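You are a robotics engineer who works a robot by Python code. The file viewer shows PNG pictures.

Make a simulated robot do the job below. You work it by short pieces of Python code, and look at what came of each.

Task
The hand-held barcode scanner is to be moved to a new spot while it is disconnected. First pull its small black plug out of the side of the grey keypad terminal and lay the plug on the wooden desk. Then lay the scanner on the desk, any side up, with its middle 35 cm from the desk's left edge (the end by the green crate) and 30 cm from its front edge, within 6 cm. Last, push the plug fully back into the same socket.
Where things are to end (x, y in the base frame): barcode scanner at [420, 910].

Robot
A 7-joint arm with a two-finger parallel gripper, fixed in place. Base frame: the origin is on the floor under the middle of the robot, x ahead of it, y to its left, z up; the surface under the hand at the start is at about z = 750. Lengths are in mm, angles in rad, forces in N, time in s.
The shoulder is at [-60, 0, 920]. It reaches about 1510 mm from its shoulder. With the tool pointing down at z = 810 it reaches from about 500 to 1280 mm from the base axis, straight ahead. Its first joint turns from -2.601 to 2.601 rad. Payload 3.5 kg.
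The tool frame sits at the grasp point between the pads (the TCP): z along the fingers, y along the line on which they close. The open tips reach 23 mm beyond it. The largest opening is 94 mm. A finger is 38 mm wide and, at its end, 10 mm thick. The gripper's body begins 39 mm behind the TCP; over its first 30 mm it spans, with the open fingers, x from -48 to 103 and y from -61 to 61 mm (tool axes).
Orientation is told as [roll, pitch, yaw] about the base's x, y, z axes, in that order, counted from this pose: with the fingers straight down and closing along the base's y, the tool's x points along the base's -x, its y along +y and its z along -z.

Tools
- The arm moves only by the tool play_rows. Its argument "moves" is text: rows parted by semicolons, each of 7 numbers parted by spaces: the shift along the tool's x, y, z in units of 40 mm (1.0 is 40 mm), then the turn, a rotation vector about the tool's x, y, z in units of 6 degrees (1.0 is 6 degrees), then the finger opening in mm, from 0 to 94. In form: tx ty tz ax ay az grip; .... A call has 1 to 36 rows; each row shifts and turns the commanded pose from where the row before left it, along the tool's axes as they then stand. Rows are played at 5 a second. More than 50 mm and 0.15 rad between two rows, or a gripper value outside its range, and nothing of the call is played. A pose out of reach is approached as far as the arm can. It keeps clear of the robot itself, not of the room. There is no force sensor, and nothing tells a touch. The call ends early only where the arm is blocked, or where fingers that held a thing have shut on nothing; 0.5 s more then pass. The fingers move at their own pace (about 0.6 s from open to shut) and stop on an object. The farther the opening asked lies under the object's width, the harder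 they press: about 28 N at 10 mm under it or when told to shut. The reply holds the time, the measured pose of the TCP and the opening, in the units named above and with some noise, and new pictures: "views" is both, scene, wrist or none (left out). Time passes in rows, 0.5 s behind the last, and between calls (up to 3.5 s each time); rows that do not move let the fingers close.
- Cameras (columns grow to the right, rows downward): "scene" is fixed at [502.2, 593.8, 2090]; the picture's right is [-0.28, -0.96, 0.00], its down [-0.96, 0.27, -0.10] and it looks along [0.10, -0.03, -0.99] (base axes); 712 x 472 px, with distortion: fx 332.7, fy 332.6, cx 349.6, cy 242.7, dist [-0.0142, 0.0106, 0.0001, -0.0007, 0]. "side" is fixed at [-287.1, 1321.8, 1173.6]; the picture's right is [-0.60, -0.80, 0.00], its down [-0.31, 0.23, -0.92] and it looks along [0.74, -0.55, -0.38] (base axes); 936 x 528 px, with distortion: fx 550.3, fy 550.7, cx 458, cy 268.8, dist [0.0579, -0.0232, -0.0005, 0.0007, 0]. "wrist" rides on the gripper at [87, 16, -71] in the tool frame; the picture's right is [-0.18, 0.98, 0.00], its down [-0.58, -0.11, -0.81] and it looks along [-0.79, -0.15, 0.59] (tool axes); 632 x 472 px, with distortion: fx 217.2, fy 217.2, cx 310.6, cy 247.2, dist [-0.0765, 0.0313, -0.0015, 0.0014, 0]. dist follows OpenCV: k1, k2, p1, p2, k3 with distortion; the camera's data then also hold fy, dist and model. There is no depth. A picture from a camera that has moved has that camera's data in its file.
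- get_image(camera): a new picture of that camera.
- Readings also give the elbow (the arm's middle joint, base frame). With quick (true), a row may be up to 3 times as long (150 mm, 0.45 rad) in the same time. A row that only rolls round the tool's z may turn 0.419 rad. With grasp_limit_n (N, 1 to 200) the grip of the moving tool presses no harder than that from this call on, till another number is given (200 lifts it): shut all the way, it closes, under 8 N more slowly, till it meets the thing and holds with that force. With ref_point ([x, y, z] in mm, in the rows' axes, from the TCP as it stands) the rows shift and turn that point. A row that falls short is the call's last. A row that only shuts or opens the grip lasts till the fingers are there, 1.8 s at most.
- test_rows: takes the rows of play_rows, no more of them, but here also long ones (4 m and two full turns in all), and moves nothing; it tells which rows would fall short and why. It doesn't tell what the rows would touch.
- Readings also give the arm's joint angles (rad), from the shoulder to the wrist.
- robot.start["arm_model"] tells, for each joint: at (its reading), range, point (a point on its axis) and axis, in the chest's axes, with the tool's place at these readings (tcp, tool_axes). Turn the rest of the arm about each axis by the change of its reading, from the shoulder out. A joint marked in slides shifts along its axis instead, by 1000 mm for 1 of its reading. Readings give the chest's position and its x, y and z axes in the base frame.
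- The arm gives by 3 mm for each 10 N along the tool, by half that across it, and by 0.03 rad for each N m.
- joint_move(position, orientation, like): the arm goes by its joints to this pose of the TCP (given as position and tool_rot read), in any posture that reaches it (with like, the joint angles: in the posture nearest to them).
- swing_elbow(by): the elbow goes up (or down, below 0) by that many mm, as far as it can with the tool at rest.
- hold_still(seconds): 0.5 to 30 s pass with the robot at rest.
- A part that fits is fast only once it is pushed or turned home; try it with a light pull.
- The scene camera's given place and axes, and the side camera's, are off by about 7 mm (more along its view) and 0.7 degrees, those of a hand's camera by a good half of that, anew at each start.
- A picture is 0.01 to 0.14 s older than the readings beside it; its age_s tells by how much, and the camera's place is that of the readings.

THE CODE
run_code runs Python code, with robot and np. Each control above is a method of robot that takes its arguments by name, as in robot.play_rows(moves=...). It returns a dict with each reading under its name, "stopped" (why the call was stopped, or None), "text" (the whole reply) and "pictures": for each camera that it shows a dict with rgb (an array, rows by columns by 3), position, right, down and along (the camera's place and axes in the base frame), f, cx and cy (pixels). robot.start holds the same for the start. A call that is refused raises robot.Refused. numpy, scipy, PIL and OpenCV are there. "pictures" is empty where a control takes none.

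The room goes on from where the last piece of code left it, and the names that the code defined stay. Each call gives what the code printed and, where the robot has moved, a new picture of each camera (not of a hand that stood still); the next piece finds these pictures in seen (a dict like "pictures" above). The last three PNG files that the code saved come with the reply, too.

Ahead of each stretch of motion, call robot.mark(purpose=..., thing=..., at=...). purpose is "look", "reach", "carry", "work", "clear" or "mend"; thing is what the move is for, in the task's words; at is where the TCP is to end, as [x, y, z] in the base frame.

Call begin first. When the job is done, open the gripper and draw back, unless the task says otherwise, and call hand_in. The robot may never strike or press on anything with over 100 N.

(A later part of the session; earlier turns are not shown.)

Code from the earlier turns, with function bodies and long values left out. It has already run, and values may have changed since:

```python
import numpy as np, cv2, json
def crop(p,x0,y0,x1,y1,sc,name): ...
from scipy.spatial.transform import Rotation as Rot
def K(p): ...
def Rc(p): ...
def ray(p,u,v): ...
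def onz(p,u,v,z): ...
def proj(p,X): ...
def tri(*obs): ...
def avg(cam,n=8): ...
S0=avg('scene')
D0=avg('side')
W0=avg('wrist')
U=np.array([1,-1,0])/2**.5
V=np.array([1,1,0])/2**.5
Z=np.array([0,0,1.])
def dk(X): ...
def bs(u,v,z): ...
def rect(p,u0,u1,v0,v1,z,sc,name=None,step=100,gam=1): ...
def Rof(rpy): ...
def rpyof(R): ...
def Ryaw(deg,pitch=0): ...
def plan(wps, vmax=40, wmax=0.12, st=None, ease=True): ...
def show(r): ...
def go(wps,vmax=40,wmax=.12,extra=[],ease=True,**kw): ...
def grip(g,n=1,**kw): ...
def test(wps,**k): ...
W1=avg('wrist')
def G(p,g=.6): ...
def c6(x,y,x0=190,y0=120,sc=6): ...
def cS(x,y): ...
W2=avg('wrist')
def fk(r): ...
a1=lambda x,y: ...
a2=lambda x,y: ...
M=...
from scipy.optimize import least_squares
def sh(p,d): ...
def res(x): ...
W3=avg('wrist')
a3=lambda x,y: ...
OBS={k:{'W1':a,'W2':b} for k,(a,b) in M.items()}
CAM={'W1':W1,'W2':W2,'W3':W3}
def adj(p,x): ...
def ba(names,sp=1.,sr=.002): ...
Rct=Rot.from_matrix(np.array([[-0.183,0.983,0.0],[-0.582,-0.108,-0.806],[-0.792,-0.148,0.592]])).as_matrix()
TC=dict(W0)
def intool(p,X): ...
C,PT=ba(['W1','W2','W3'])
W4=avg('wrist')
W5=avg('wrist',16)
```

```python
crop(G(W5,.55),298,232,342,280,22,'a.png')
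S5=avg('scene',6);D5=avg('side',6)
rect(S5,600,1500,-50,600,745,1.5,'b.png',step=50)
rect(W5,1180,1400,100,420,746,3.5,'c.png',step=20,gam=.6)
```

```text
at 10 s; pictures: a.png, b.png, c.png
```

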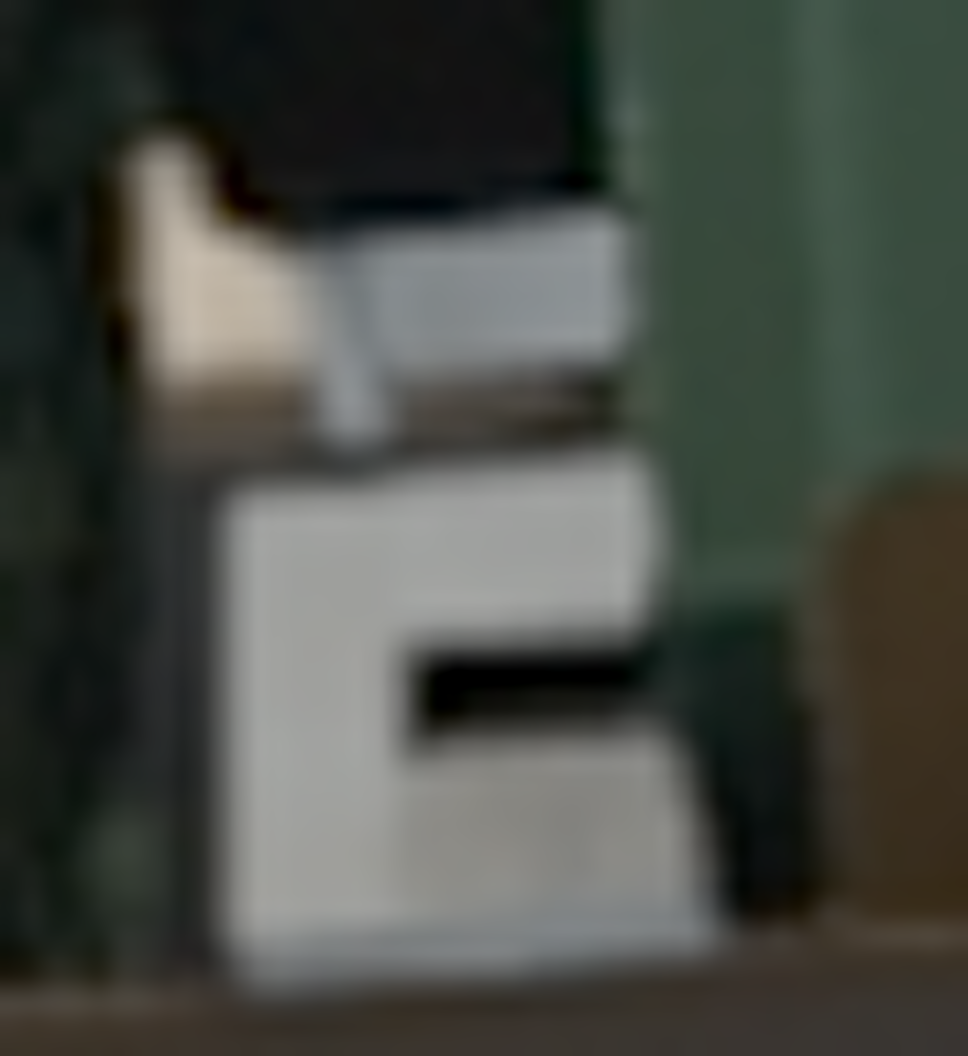

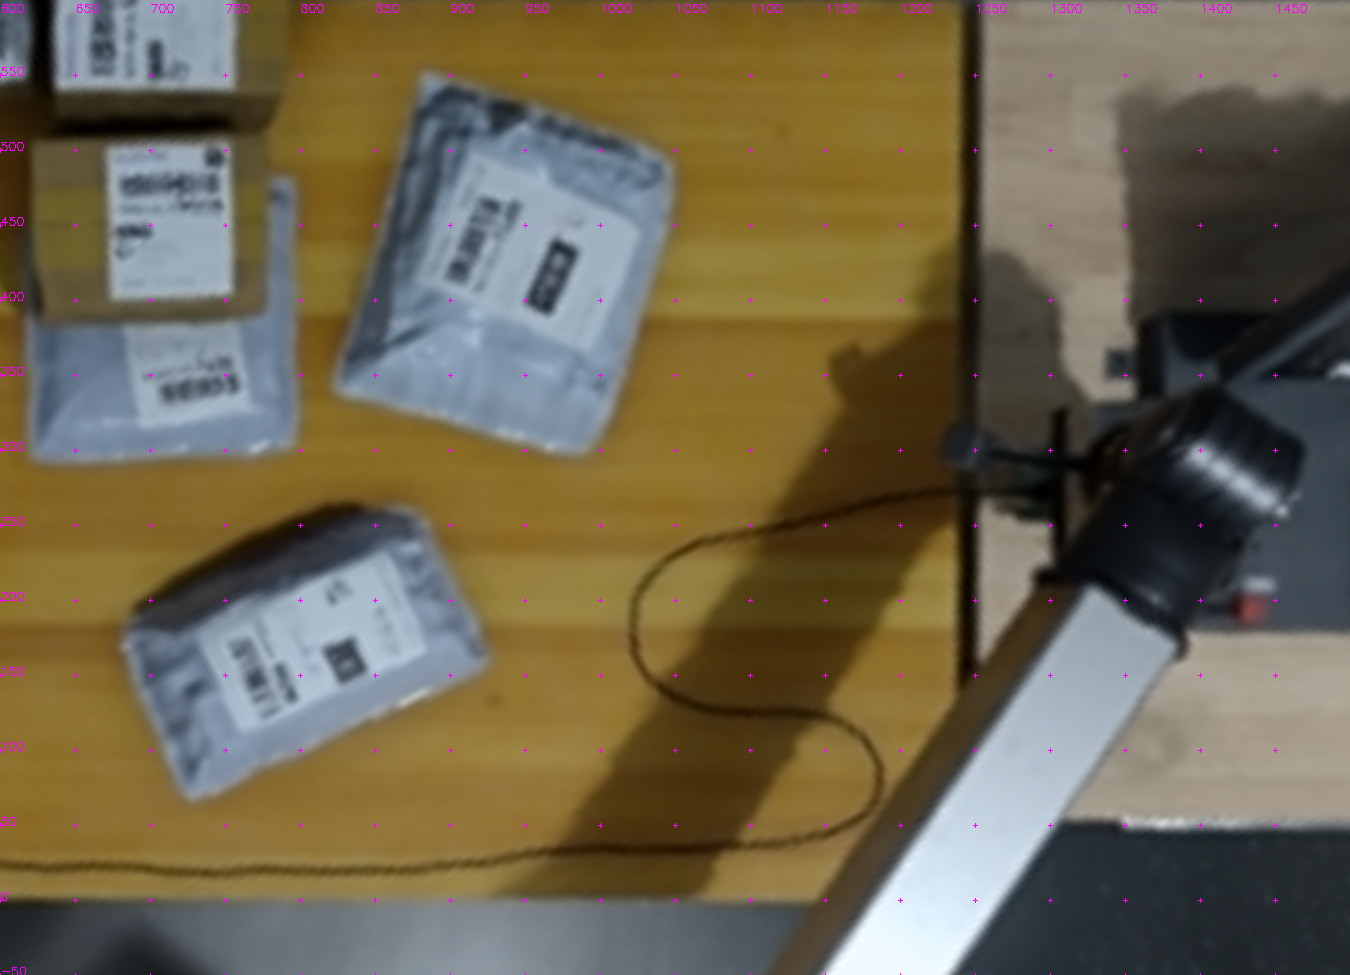

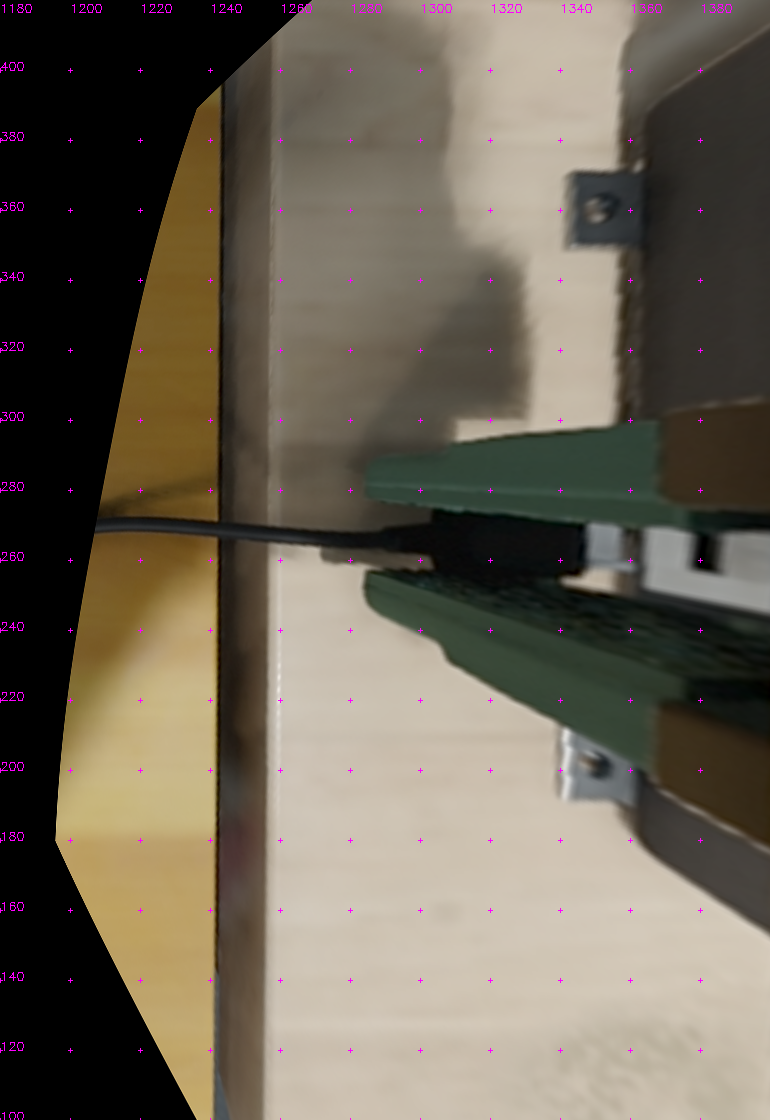

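```python
robot.mark(purpose='carry',thing='small black plug',at=[float(x) for x in bs(1168,264,771)])
r=go([(bs(1190,265,787),Ryaw(-45),0,22),(bs(1168,265,772),Ryaw(-45),0,10)])
W6=avg('wrist',8)
print(dk(W6['position']))
crop(G(W6,.45),240,150,390,280,8,'a.png')
rect(W6,1100,1400,100,420,746,3.5,'c.png',step=20,gam=.6)
```

```text
t 12.9 stopped None pos [972.8, 313.2, 774.0] dk [1166.443  264.458  774.   ] rot [0.005, -0.001, -0.787] gap 16.3 | cmd dk [1168.  265.  772.] [ 0.     0.    -0.785] q [-0.293, 1.595, 0.265, 0.274, 0.0, -1.59, 1.08]
[1081.449  281.57   844.5  ]
at 13 s; pictures: scene, wrist, side, a.png, c.png
```

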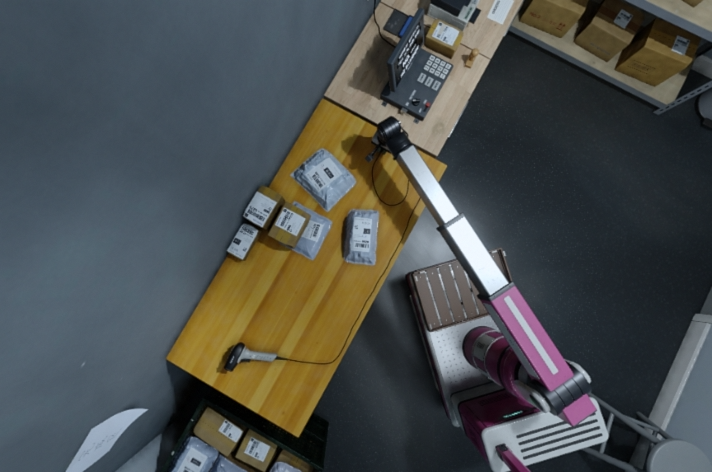

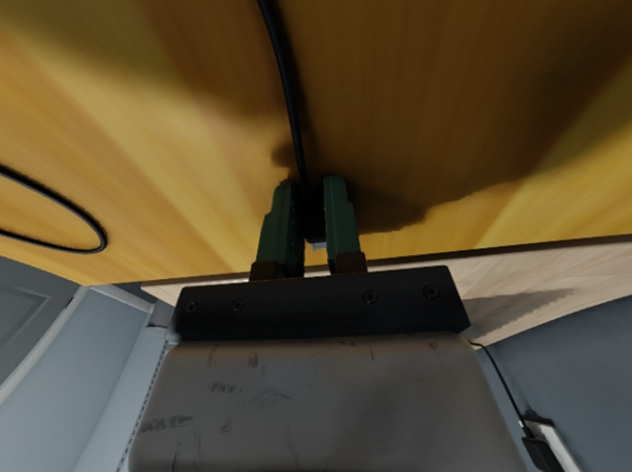

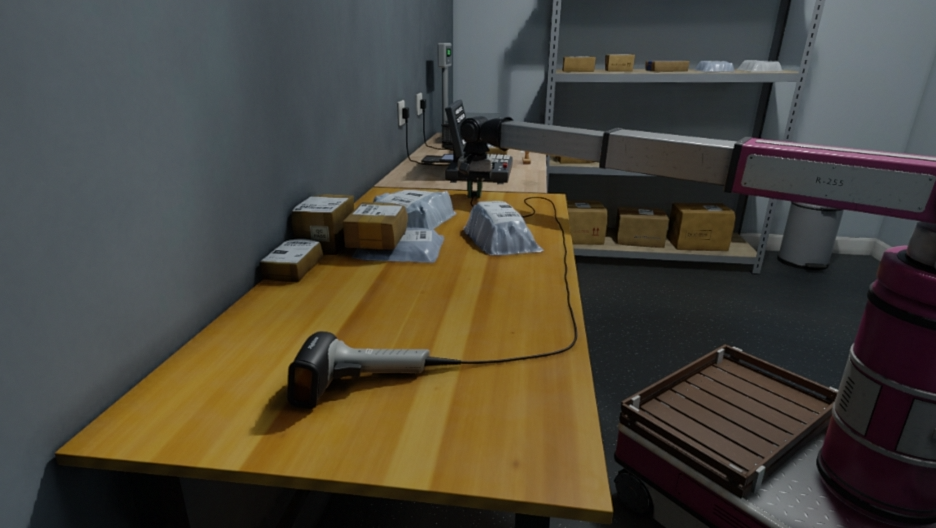

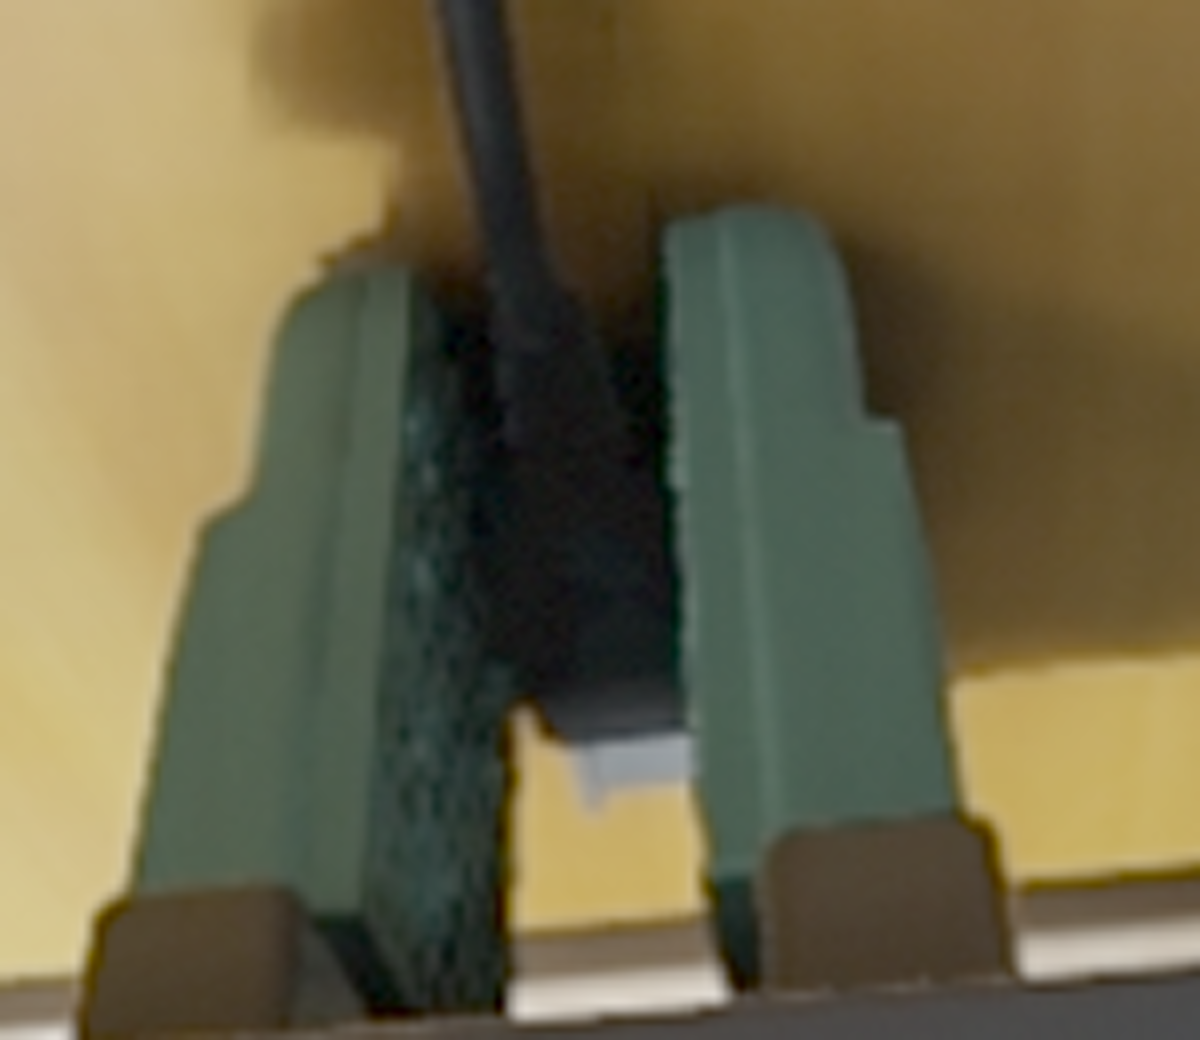

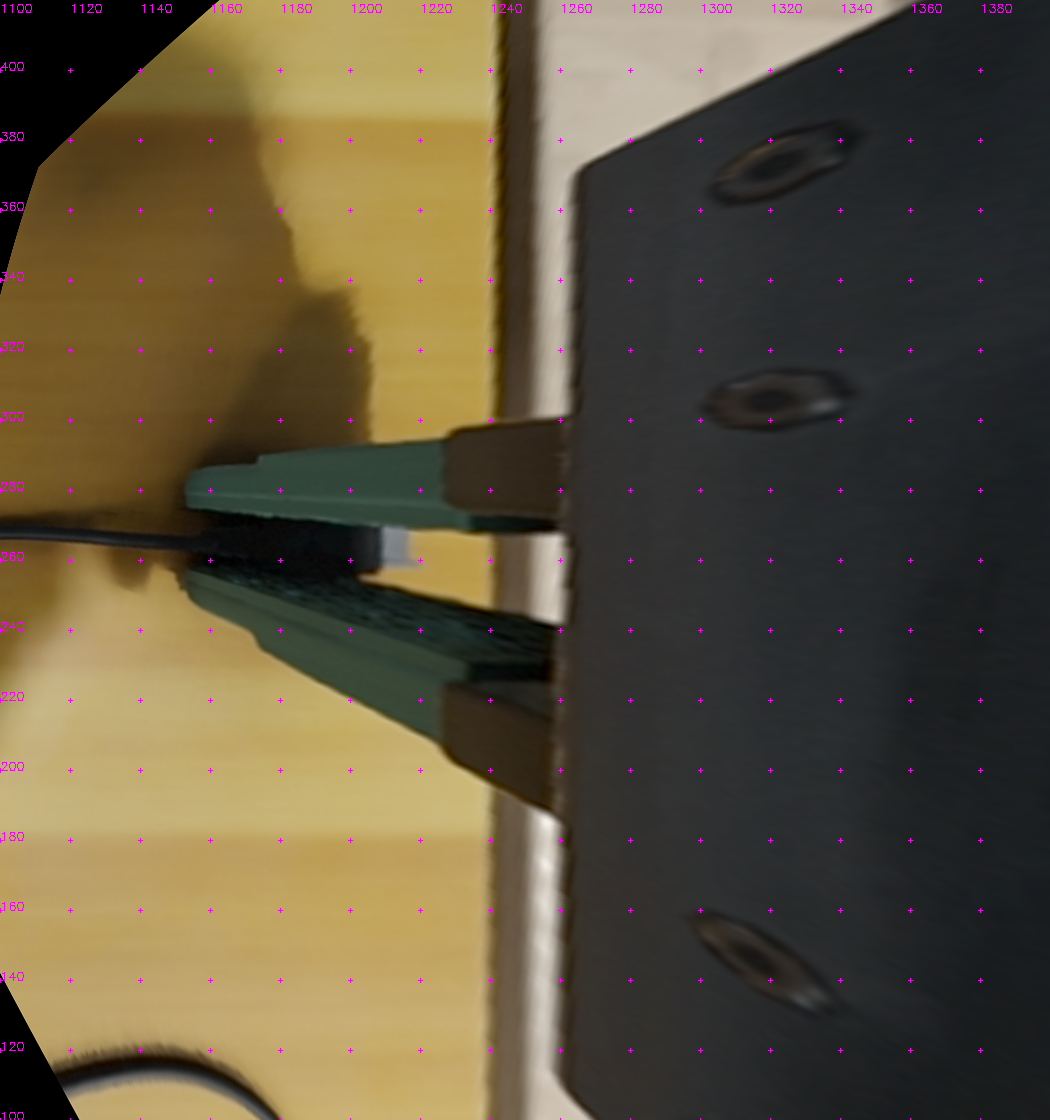

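```python
r=go([(bs(1168,265,769.5),Ryaw(-45),0,10)])
W7=avg('wrist',8)
robot.mark(purpose='clear',thing='small black plug',at=[float(x) for x in bs(1168,264,830)])
r=grip(34)
W8=avg('wrist',8)
print(dk(W7['position']),dk(W8['position']))
crop(G(W7,.45),240,150,390,280,8,'a.png')
crop(G(W8,.45),240,150,390,280,8,'b.png')
```

```text
t 13.3 stopped None pos [972.5, 313.0, 773.0] dk [1166.373  264.104  773.   ] rot [0.003, 0.001, -0.787] gap 16.3 | cmd dk [1168.   265.   769.5] [ 0.     0.    -0.785] q [-0.291, 1.595, 0.265, 0.274, 0.002, -1.592, 1.08]
t 13.9 stopped None pos [974.2, 312.7, 772.9] dk [1167.787  265.094  772.9  ] rot [0.003, 0.001, -0.787] gap 33.2 | cmd dk [1168.   265.   769.5] [ 0.     0.    -0.785] q [-0.293, 1.595, 0.265, 0.276, 0.002, -1.592, 1.08]
[1082.156  281.57   844.   ] [1081.873  283.267  844.2  ]
at 14 s; pictures: scene, wrist, side, a.png, b.png
```

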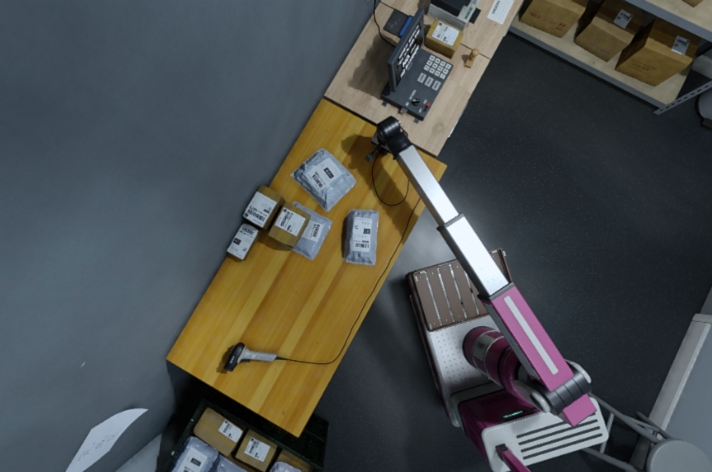

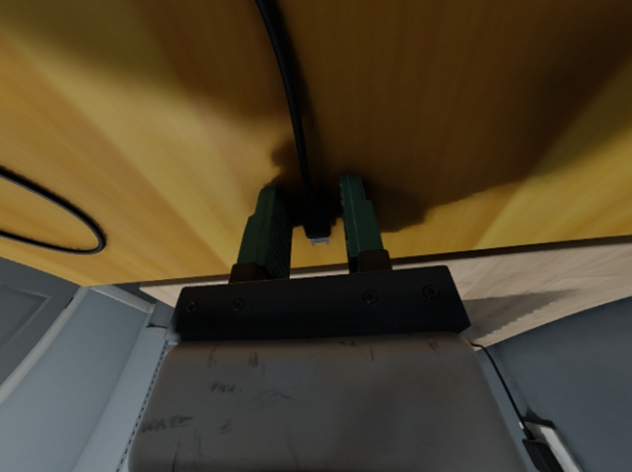

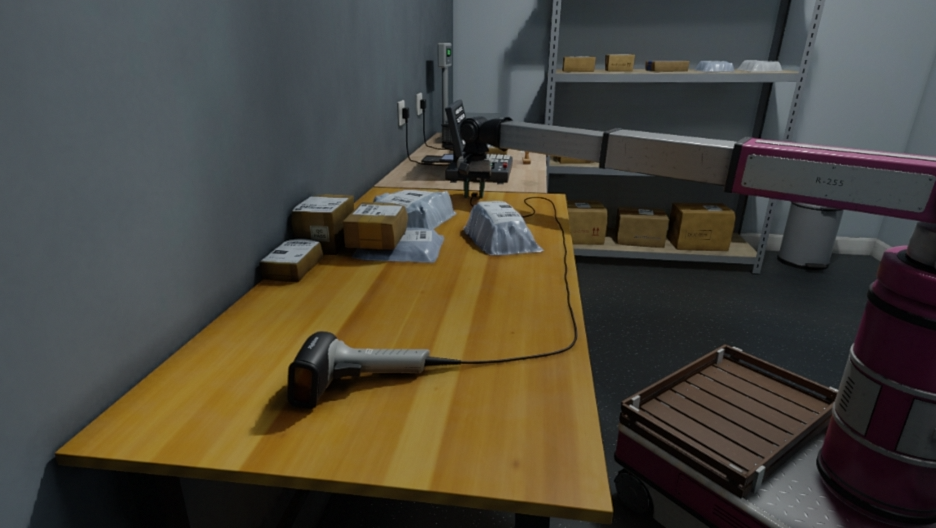

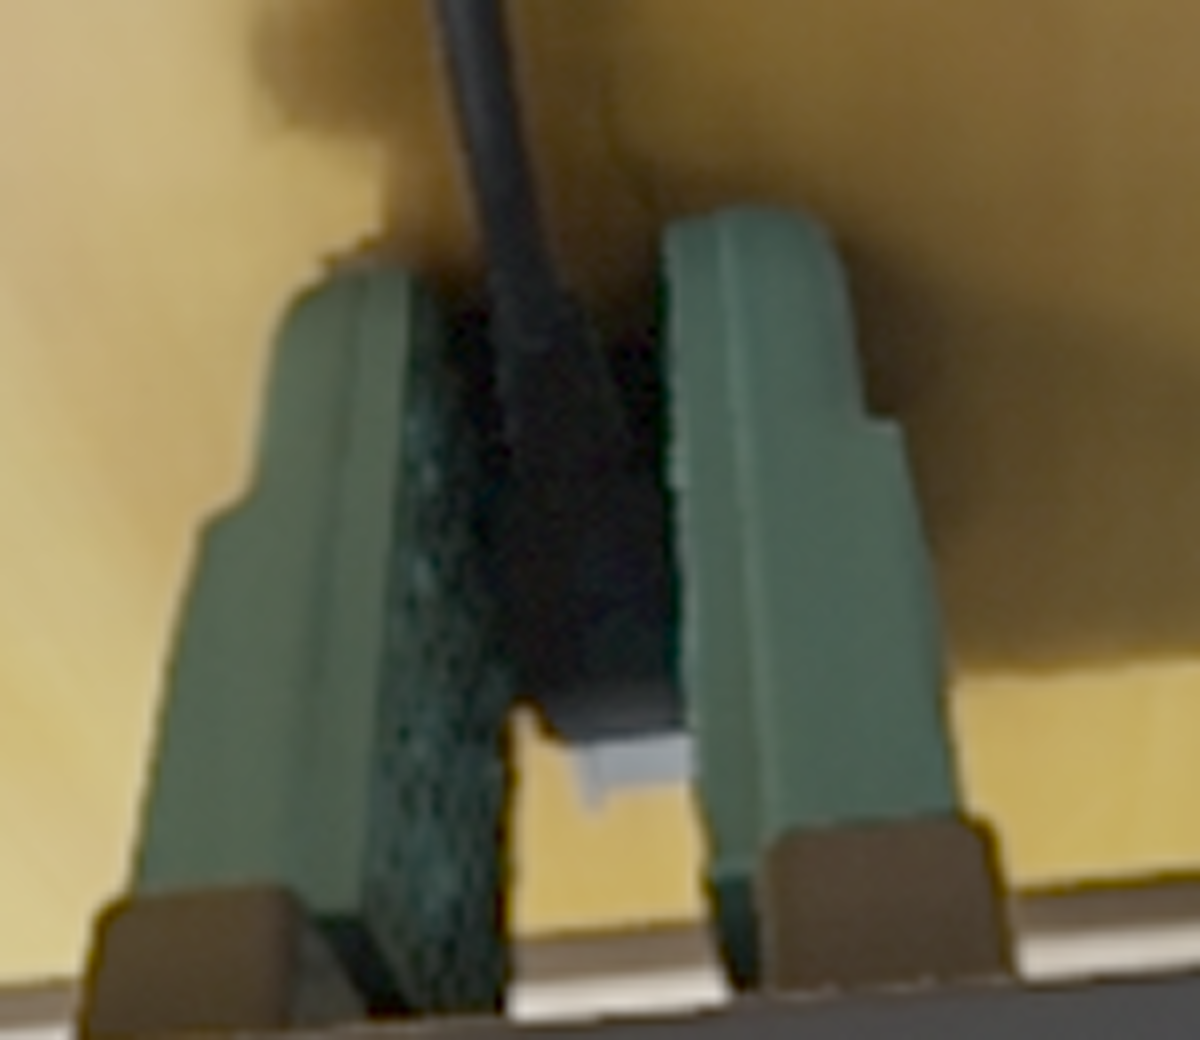

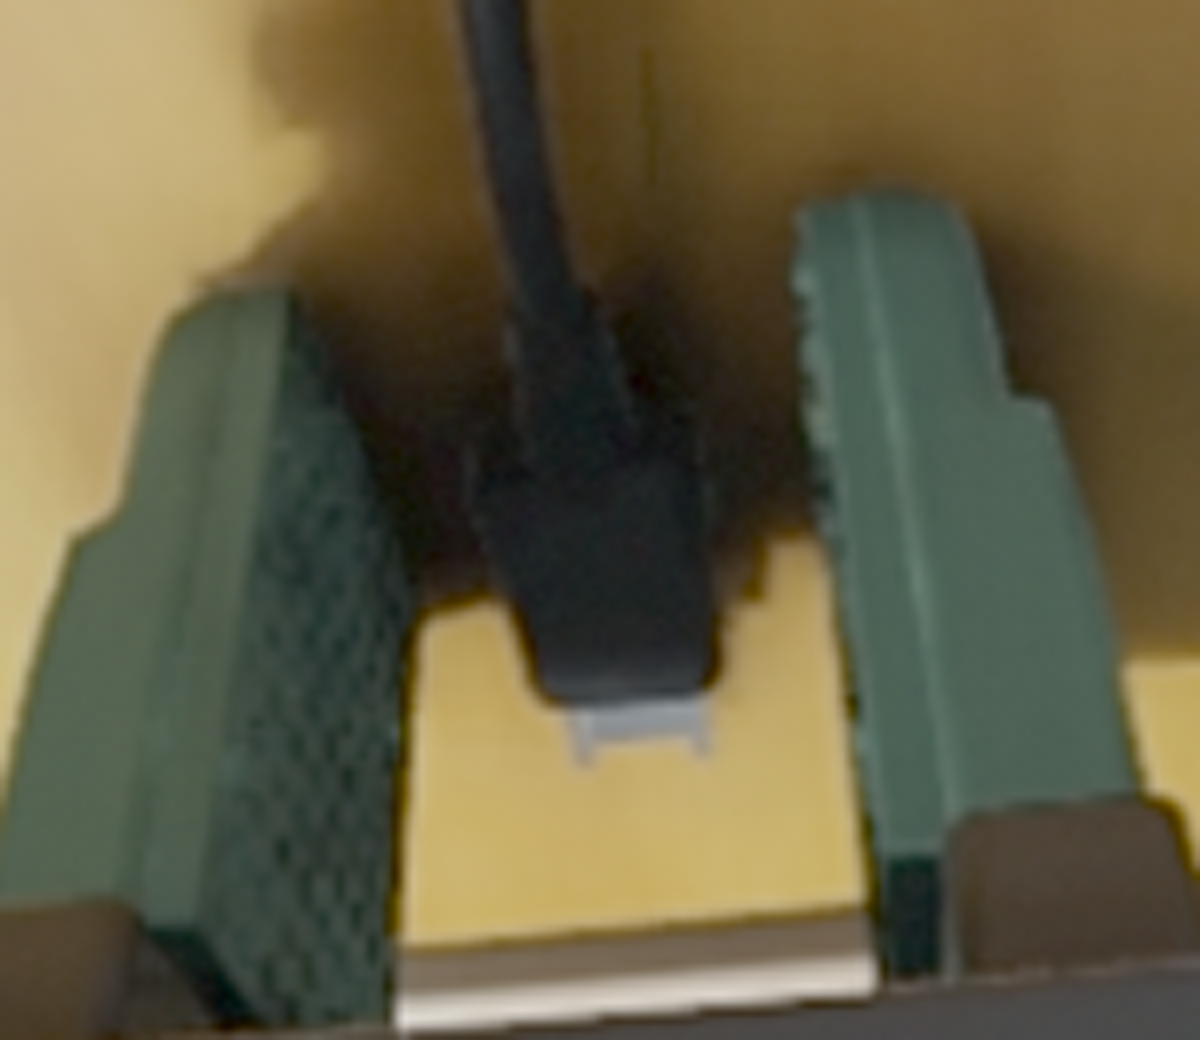

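```python
sS=lambda x,y:c6(x,y,210,325,12); sD=lambda x,y:c6(x,y,260,310,5)
for n,a,b in [('label',sS(522,378),sD(546,206)),('logo',sS(266,418),sD(265,165)),('tail',sS(800,392),sD(828,254)),('relief end',sS(925,412),sD(1003,262)),('trigger end',sS(482,428),sD(503,280)),('screw2',sS(730,402),sD(782,210))]:
    X,e=tri((S0,*a),(D0,*b));print(n,dk(X),e)
for n,a in [('h1',sS(480,312)),('h2',sS(805,352)),('h3',sS(480,408)),('h4',sS(745,440))]: print(n,dk(onz(S0,*a,762)))
for n,a in [('head back',sS(372,205)),('head front1',sS(172,520)),('head front2',sS(262,555))]: print(n,dk(onz(S0,*a,775)))
print('target',dk([420,910,0]))
print('bag top',dk(tri((S5,*proj(S5,bs(829,158,745))[0]),(D5,505,206))[0]))
rect(S0,40,300,170,430,765,4,'a.png',step=20)
wp=[(bs(1166,265,850),Ryaw(-45),40,30),(bs(1060,260,925),Ryaw(-33),50),(bs(420,250,925),Ryaw(48),70),(bs(205,250,880),Ryaw(68),70)]
test(wp,vmax=46,wmax=.14)
```

```text
label [191.263 304.206 782.472] [1.6, 1.6]
logo [152.155 364.445 812.715] [0.8, 0.8]
tail [221.424 229.485 754.921] [1.4, 1.4]
relief end [234.502 186.147 748.658] [3.6, 3.6]
trigger end [168.225 309.169 772.935] [1.2, 1.2]
screw2 [213.882 243.463 772.892] [1.4, 1.4]
h1 [195.181 331.058 762.   ]
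h2 [235.547 232.557 762.   ]
h3 [169.114 315.59  762.   ]
h4 [202.152 235.546 762.   ]
head back [211.456 376.653 775.   ]
head front1 [ 95.741 382.081 775.   ]
head front2 [100.454 351.329 775.   ]
target [353.553 295.571   0.   ]
bag top [818.858 158.375 815.13 ]
27 every row is in reach
at 14 s; pictures: scene, wrist, side, a.png
```

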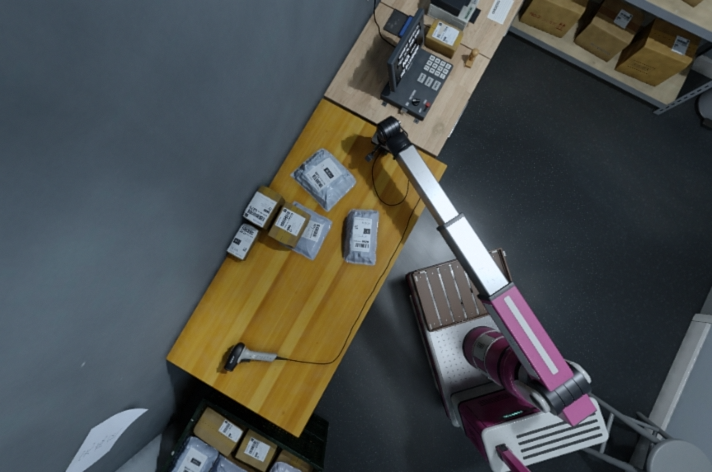

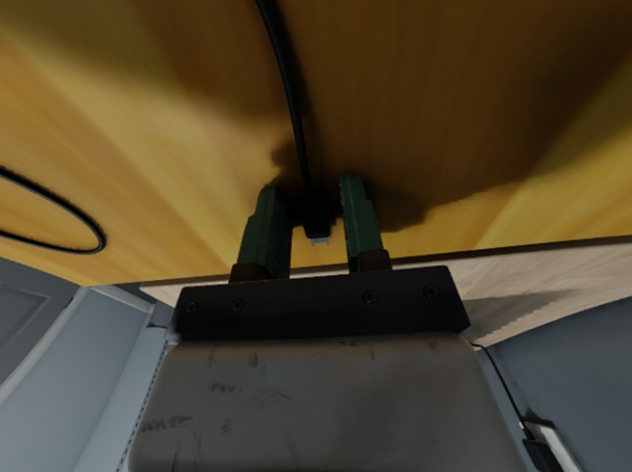

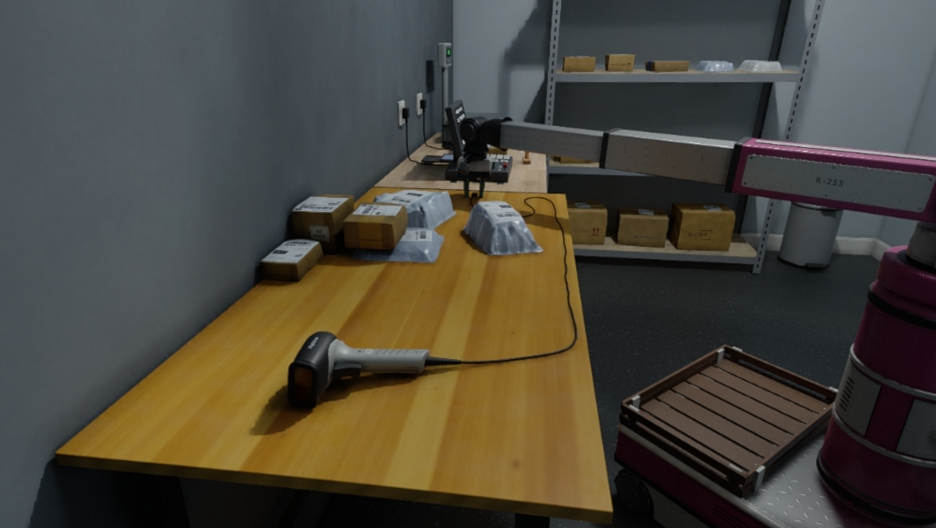

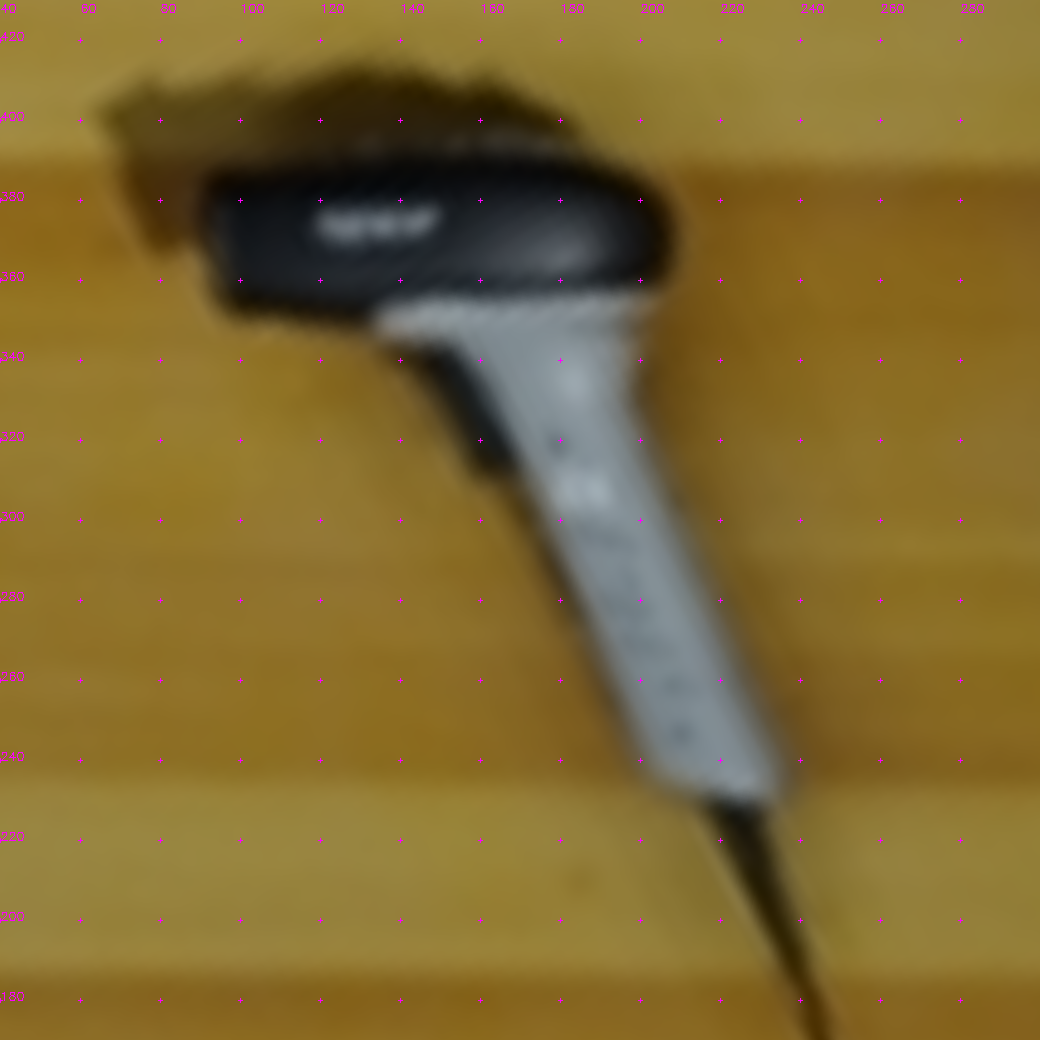

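```python
robot.mark(purpose='reach',thing='barcode scanner',at=[float(x) for x in bs(197,286,780)])
wp=[(bs(1166,265,850),Ryaw(-45),38,30),(bs(1060,260,920),Ryaw(-33),50),(bs(420,255,920),Ryaw(48),70),(bs(204,270,865),Ryaw(67.5),70)]
r=go(wp,vmax=46,wmax=.14)
W9=avg('wrist',6);S9=avg('scene',6);D9=avg('side',4)
rect(W9,40,300,170,430,778,4,'a.png',step=20,gam=.7)
rect(S9,-50,1500,-100,700,742,.9,'b.png')
```

```text
t 20.5 stopped None pos [297.9, 994.7, 864.9] dk [207.324 269.125 864.9  ] rot [-0.008, 0.0, 1.177] gap 68.6 | cmd dk [204. 270. 865.] [0.    0.    1.178] q [-1.225, 1.682, 0.257, 0.265, -0.005, -1.682, 0.049]
at 21 s; pictures: scene, wrist, side, a.png, b.png
```

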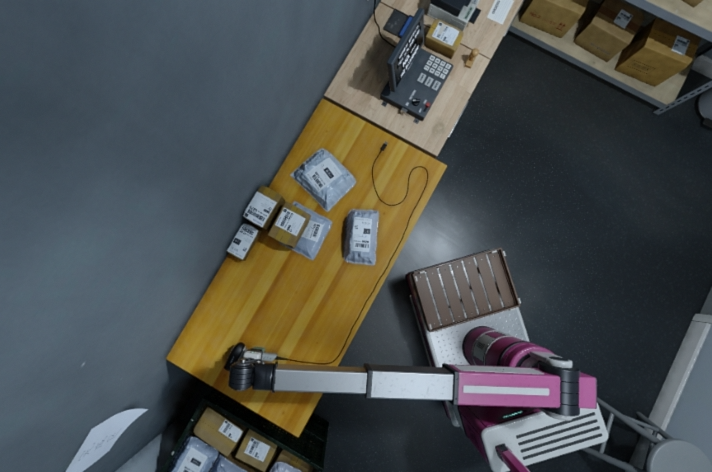

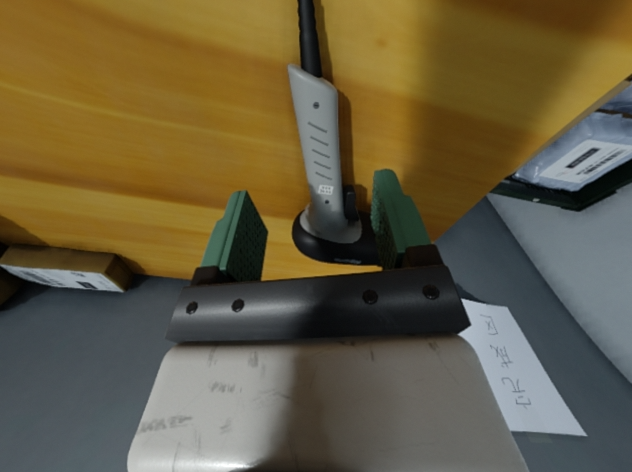

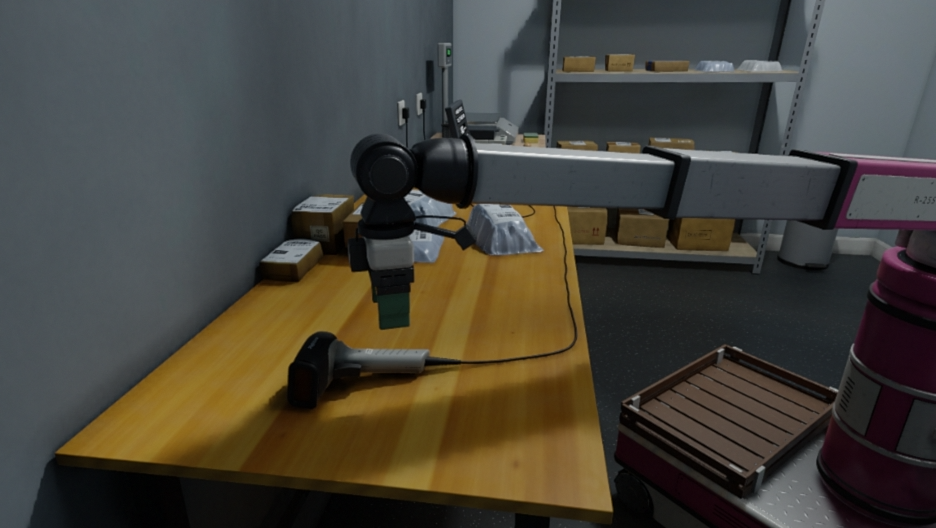

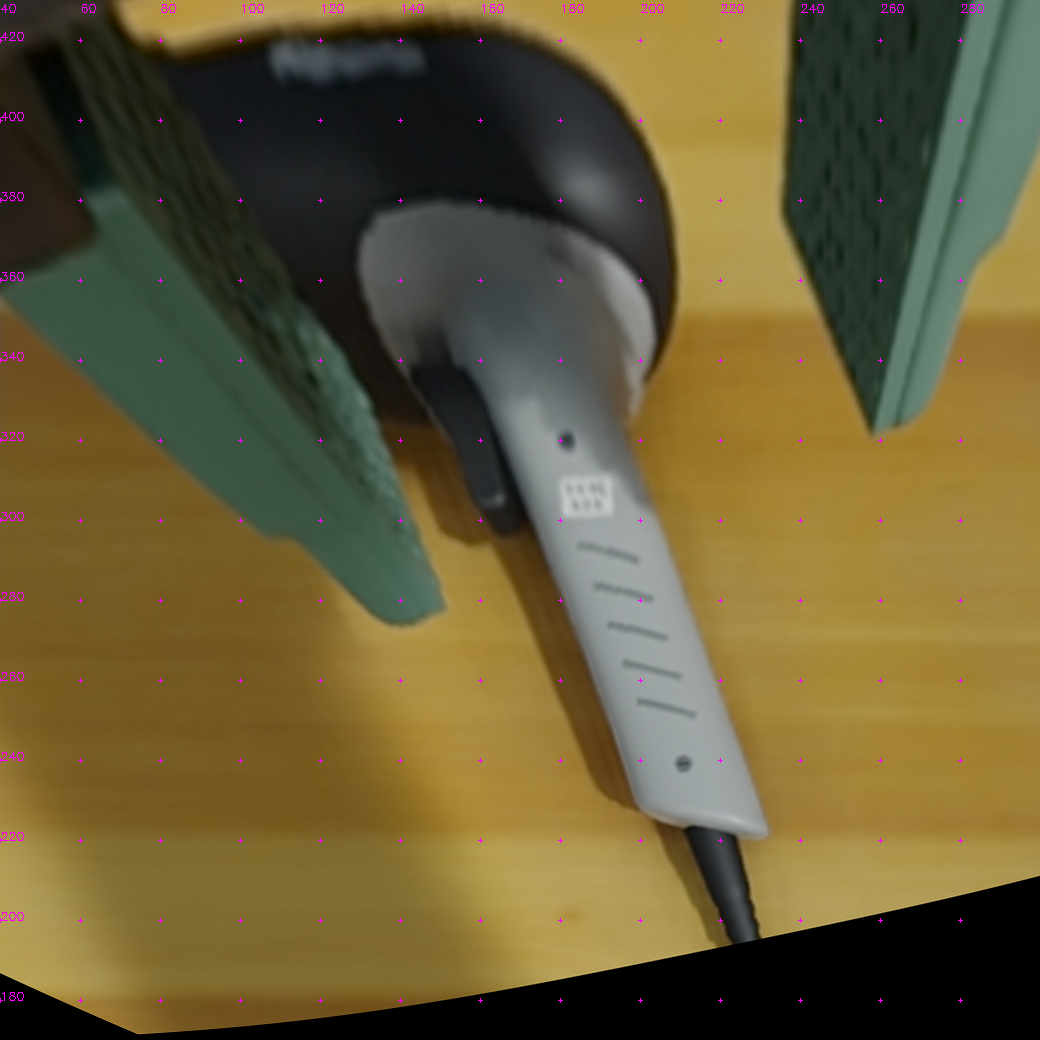

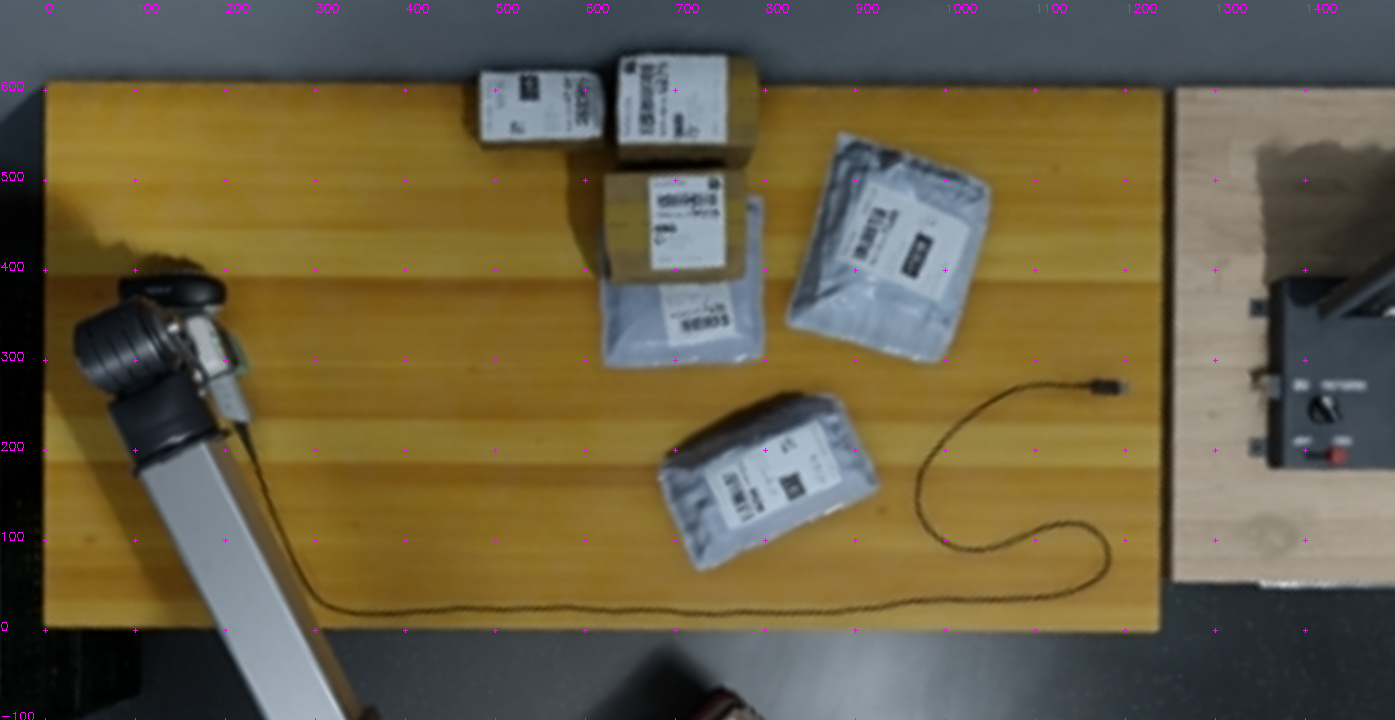

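```python
robot.mark(purpose='reach',thing='barcode scanner',at=[float(x) for x in bs(197,278,780)])
r=go([(bs(197,278,820),Ryaw(66),62,25),(bs(197,278,778),Ryaw(66),58,18)])
W10=avg('wrist',6);D10=avg('side',4)
crop(G(W10,.7),200,60,440,290,5,'a.png')
crop(G(D10,.7),260,260,500,440,5,'b.png')
```

```text
t 22.4 stopped None pos [296.0, 1003.3, 778.3] dk [199.899 273.862 778.3  ] rot [-0.004, 0.003, 1.155] gap 57.7 | cmd dk [197. 278. 778.] [0.    0.    1.152] q [-1.23, 1.602, 0.258, 0.267, -0.002, -1.604, 0.075]
at 22 s; pictures: scene, wrist, side, a.png, b.png
```

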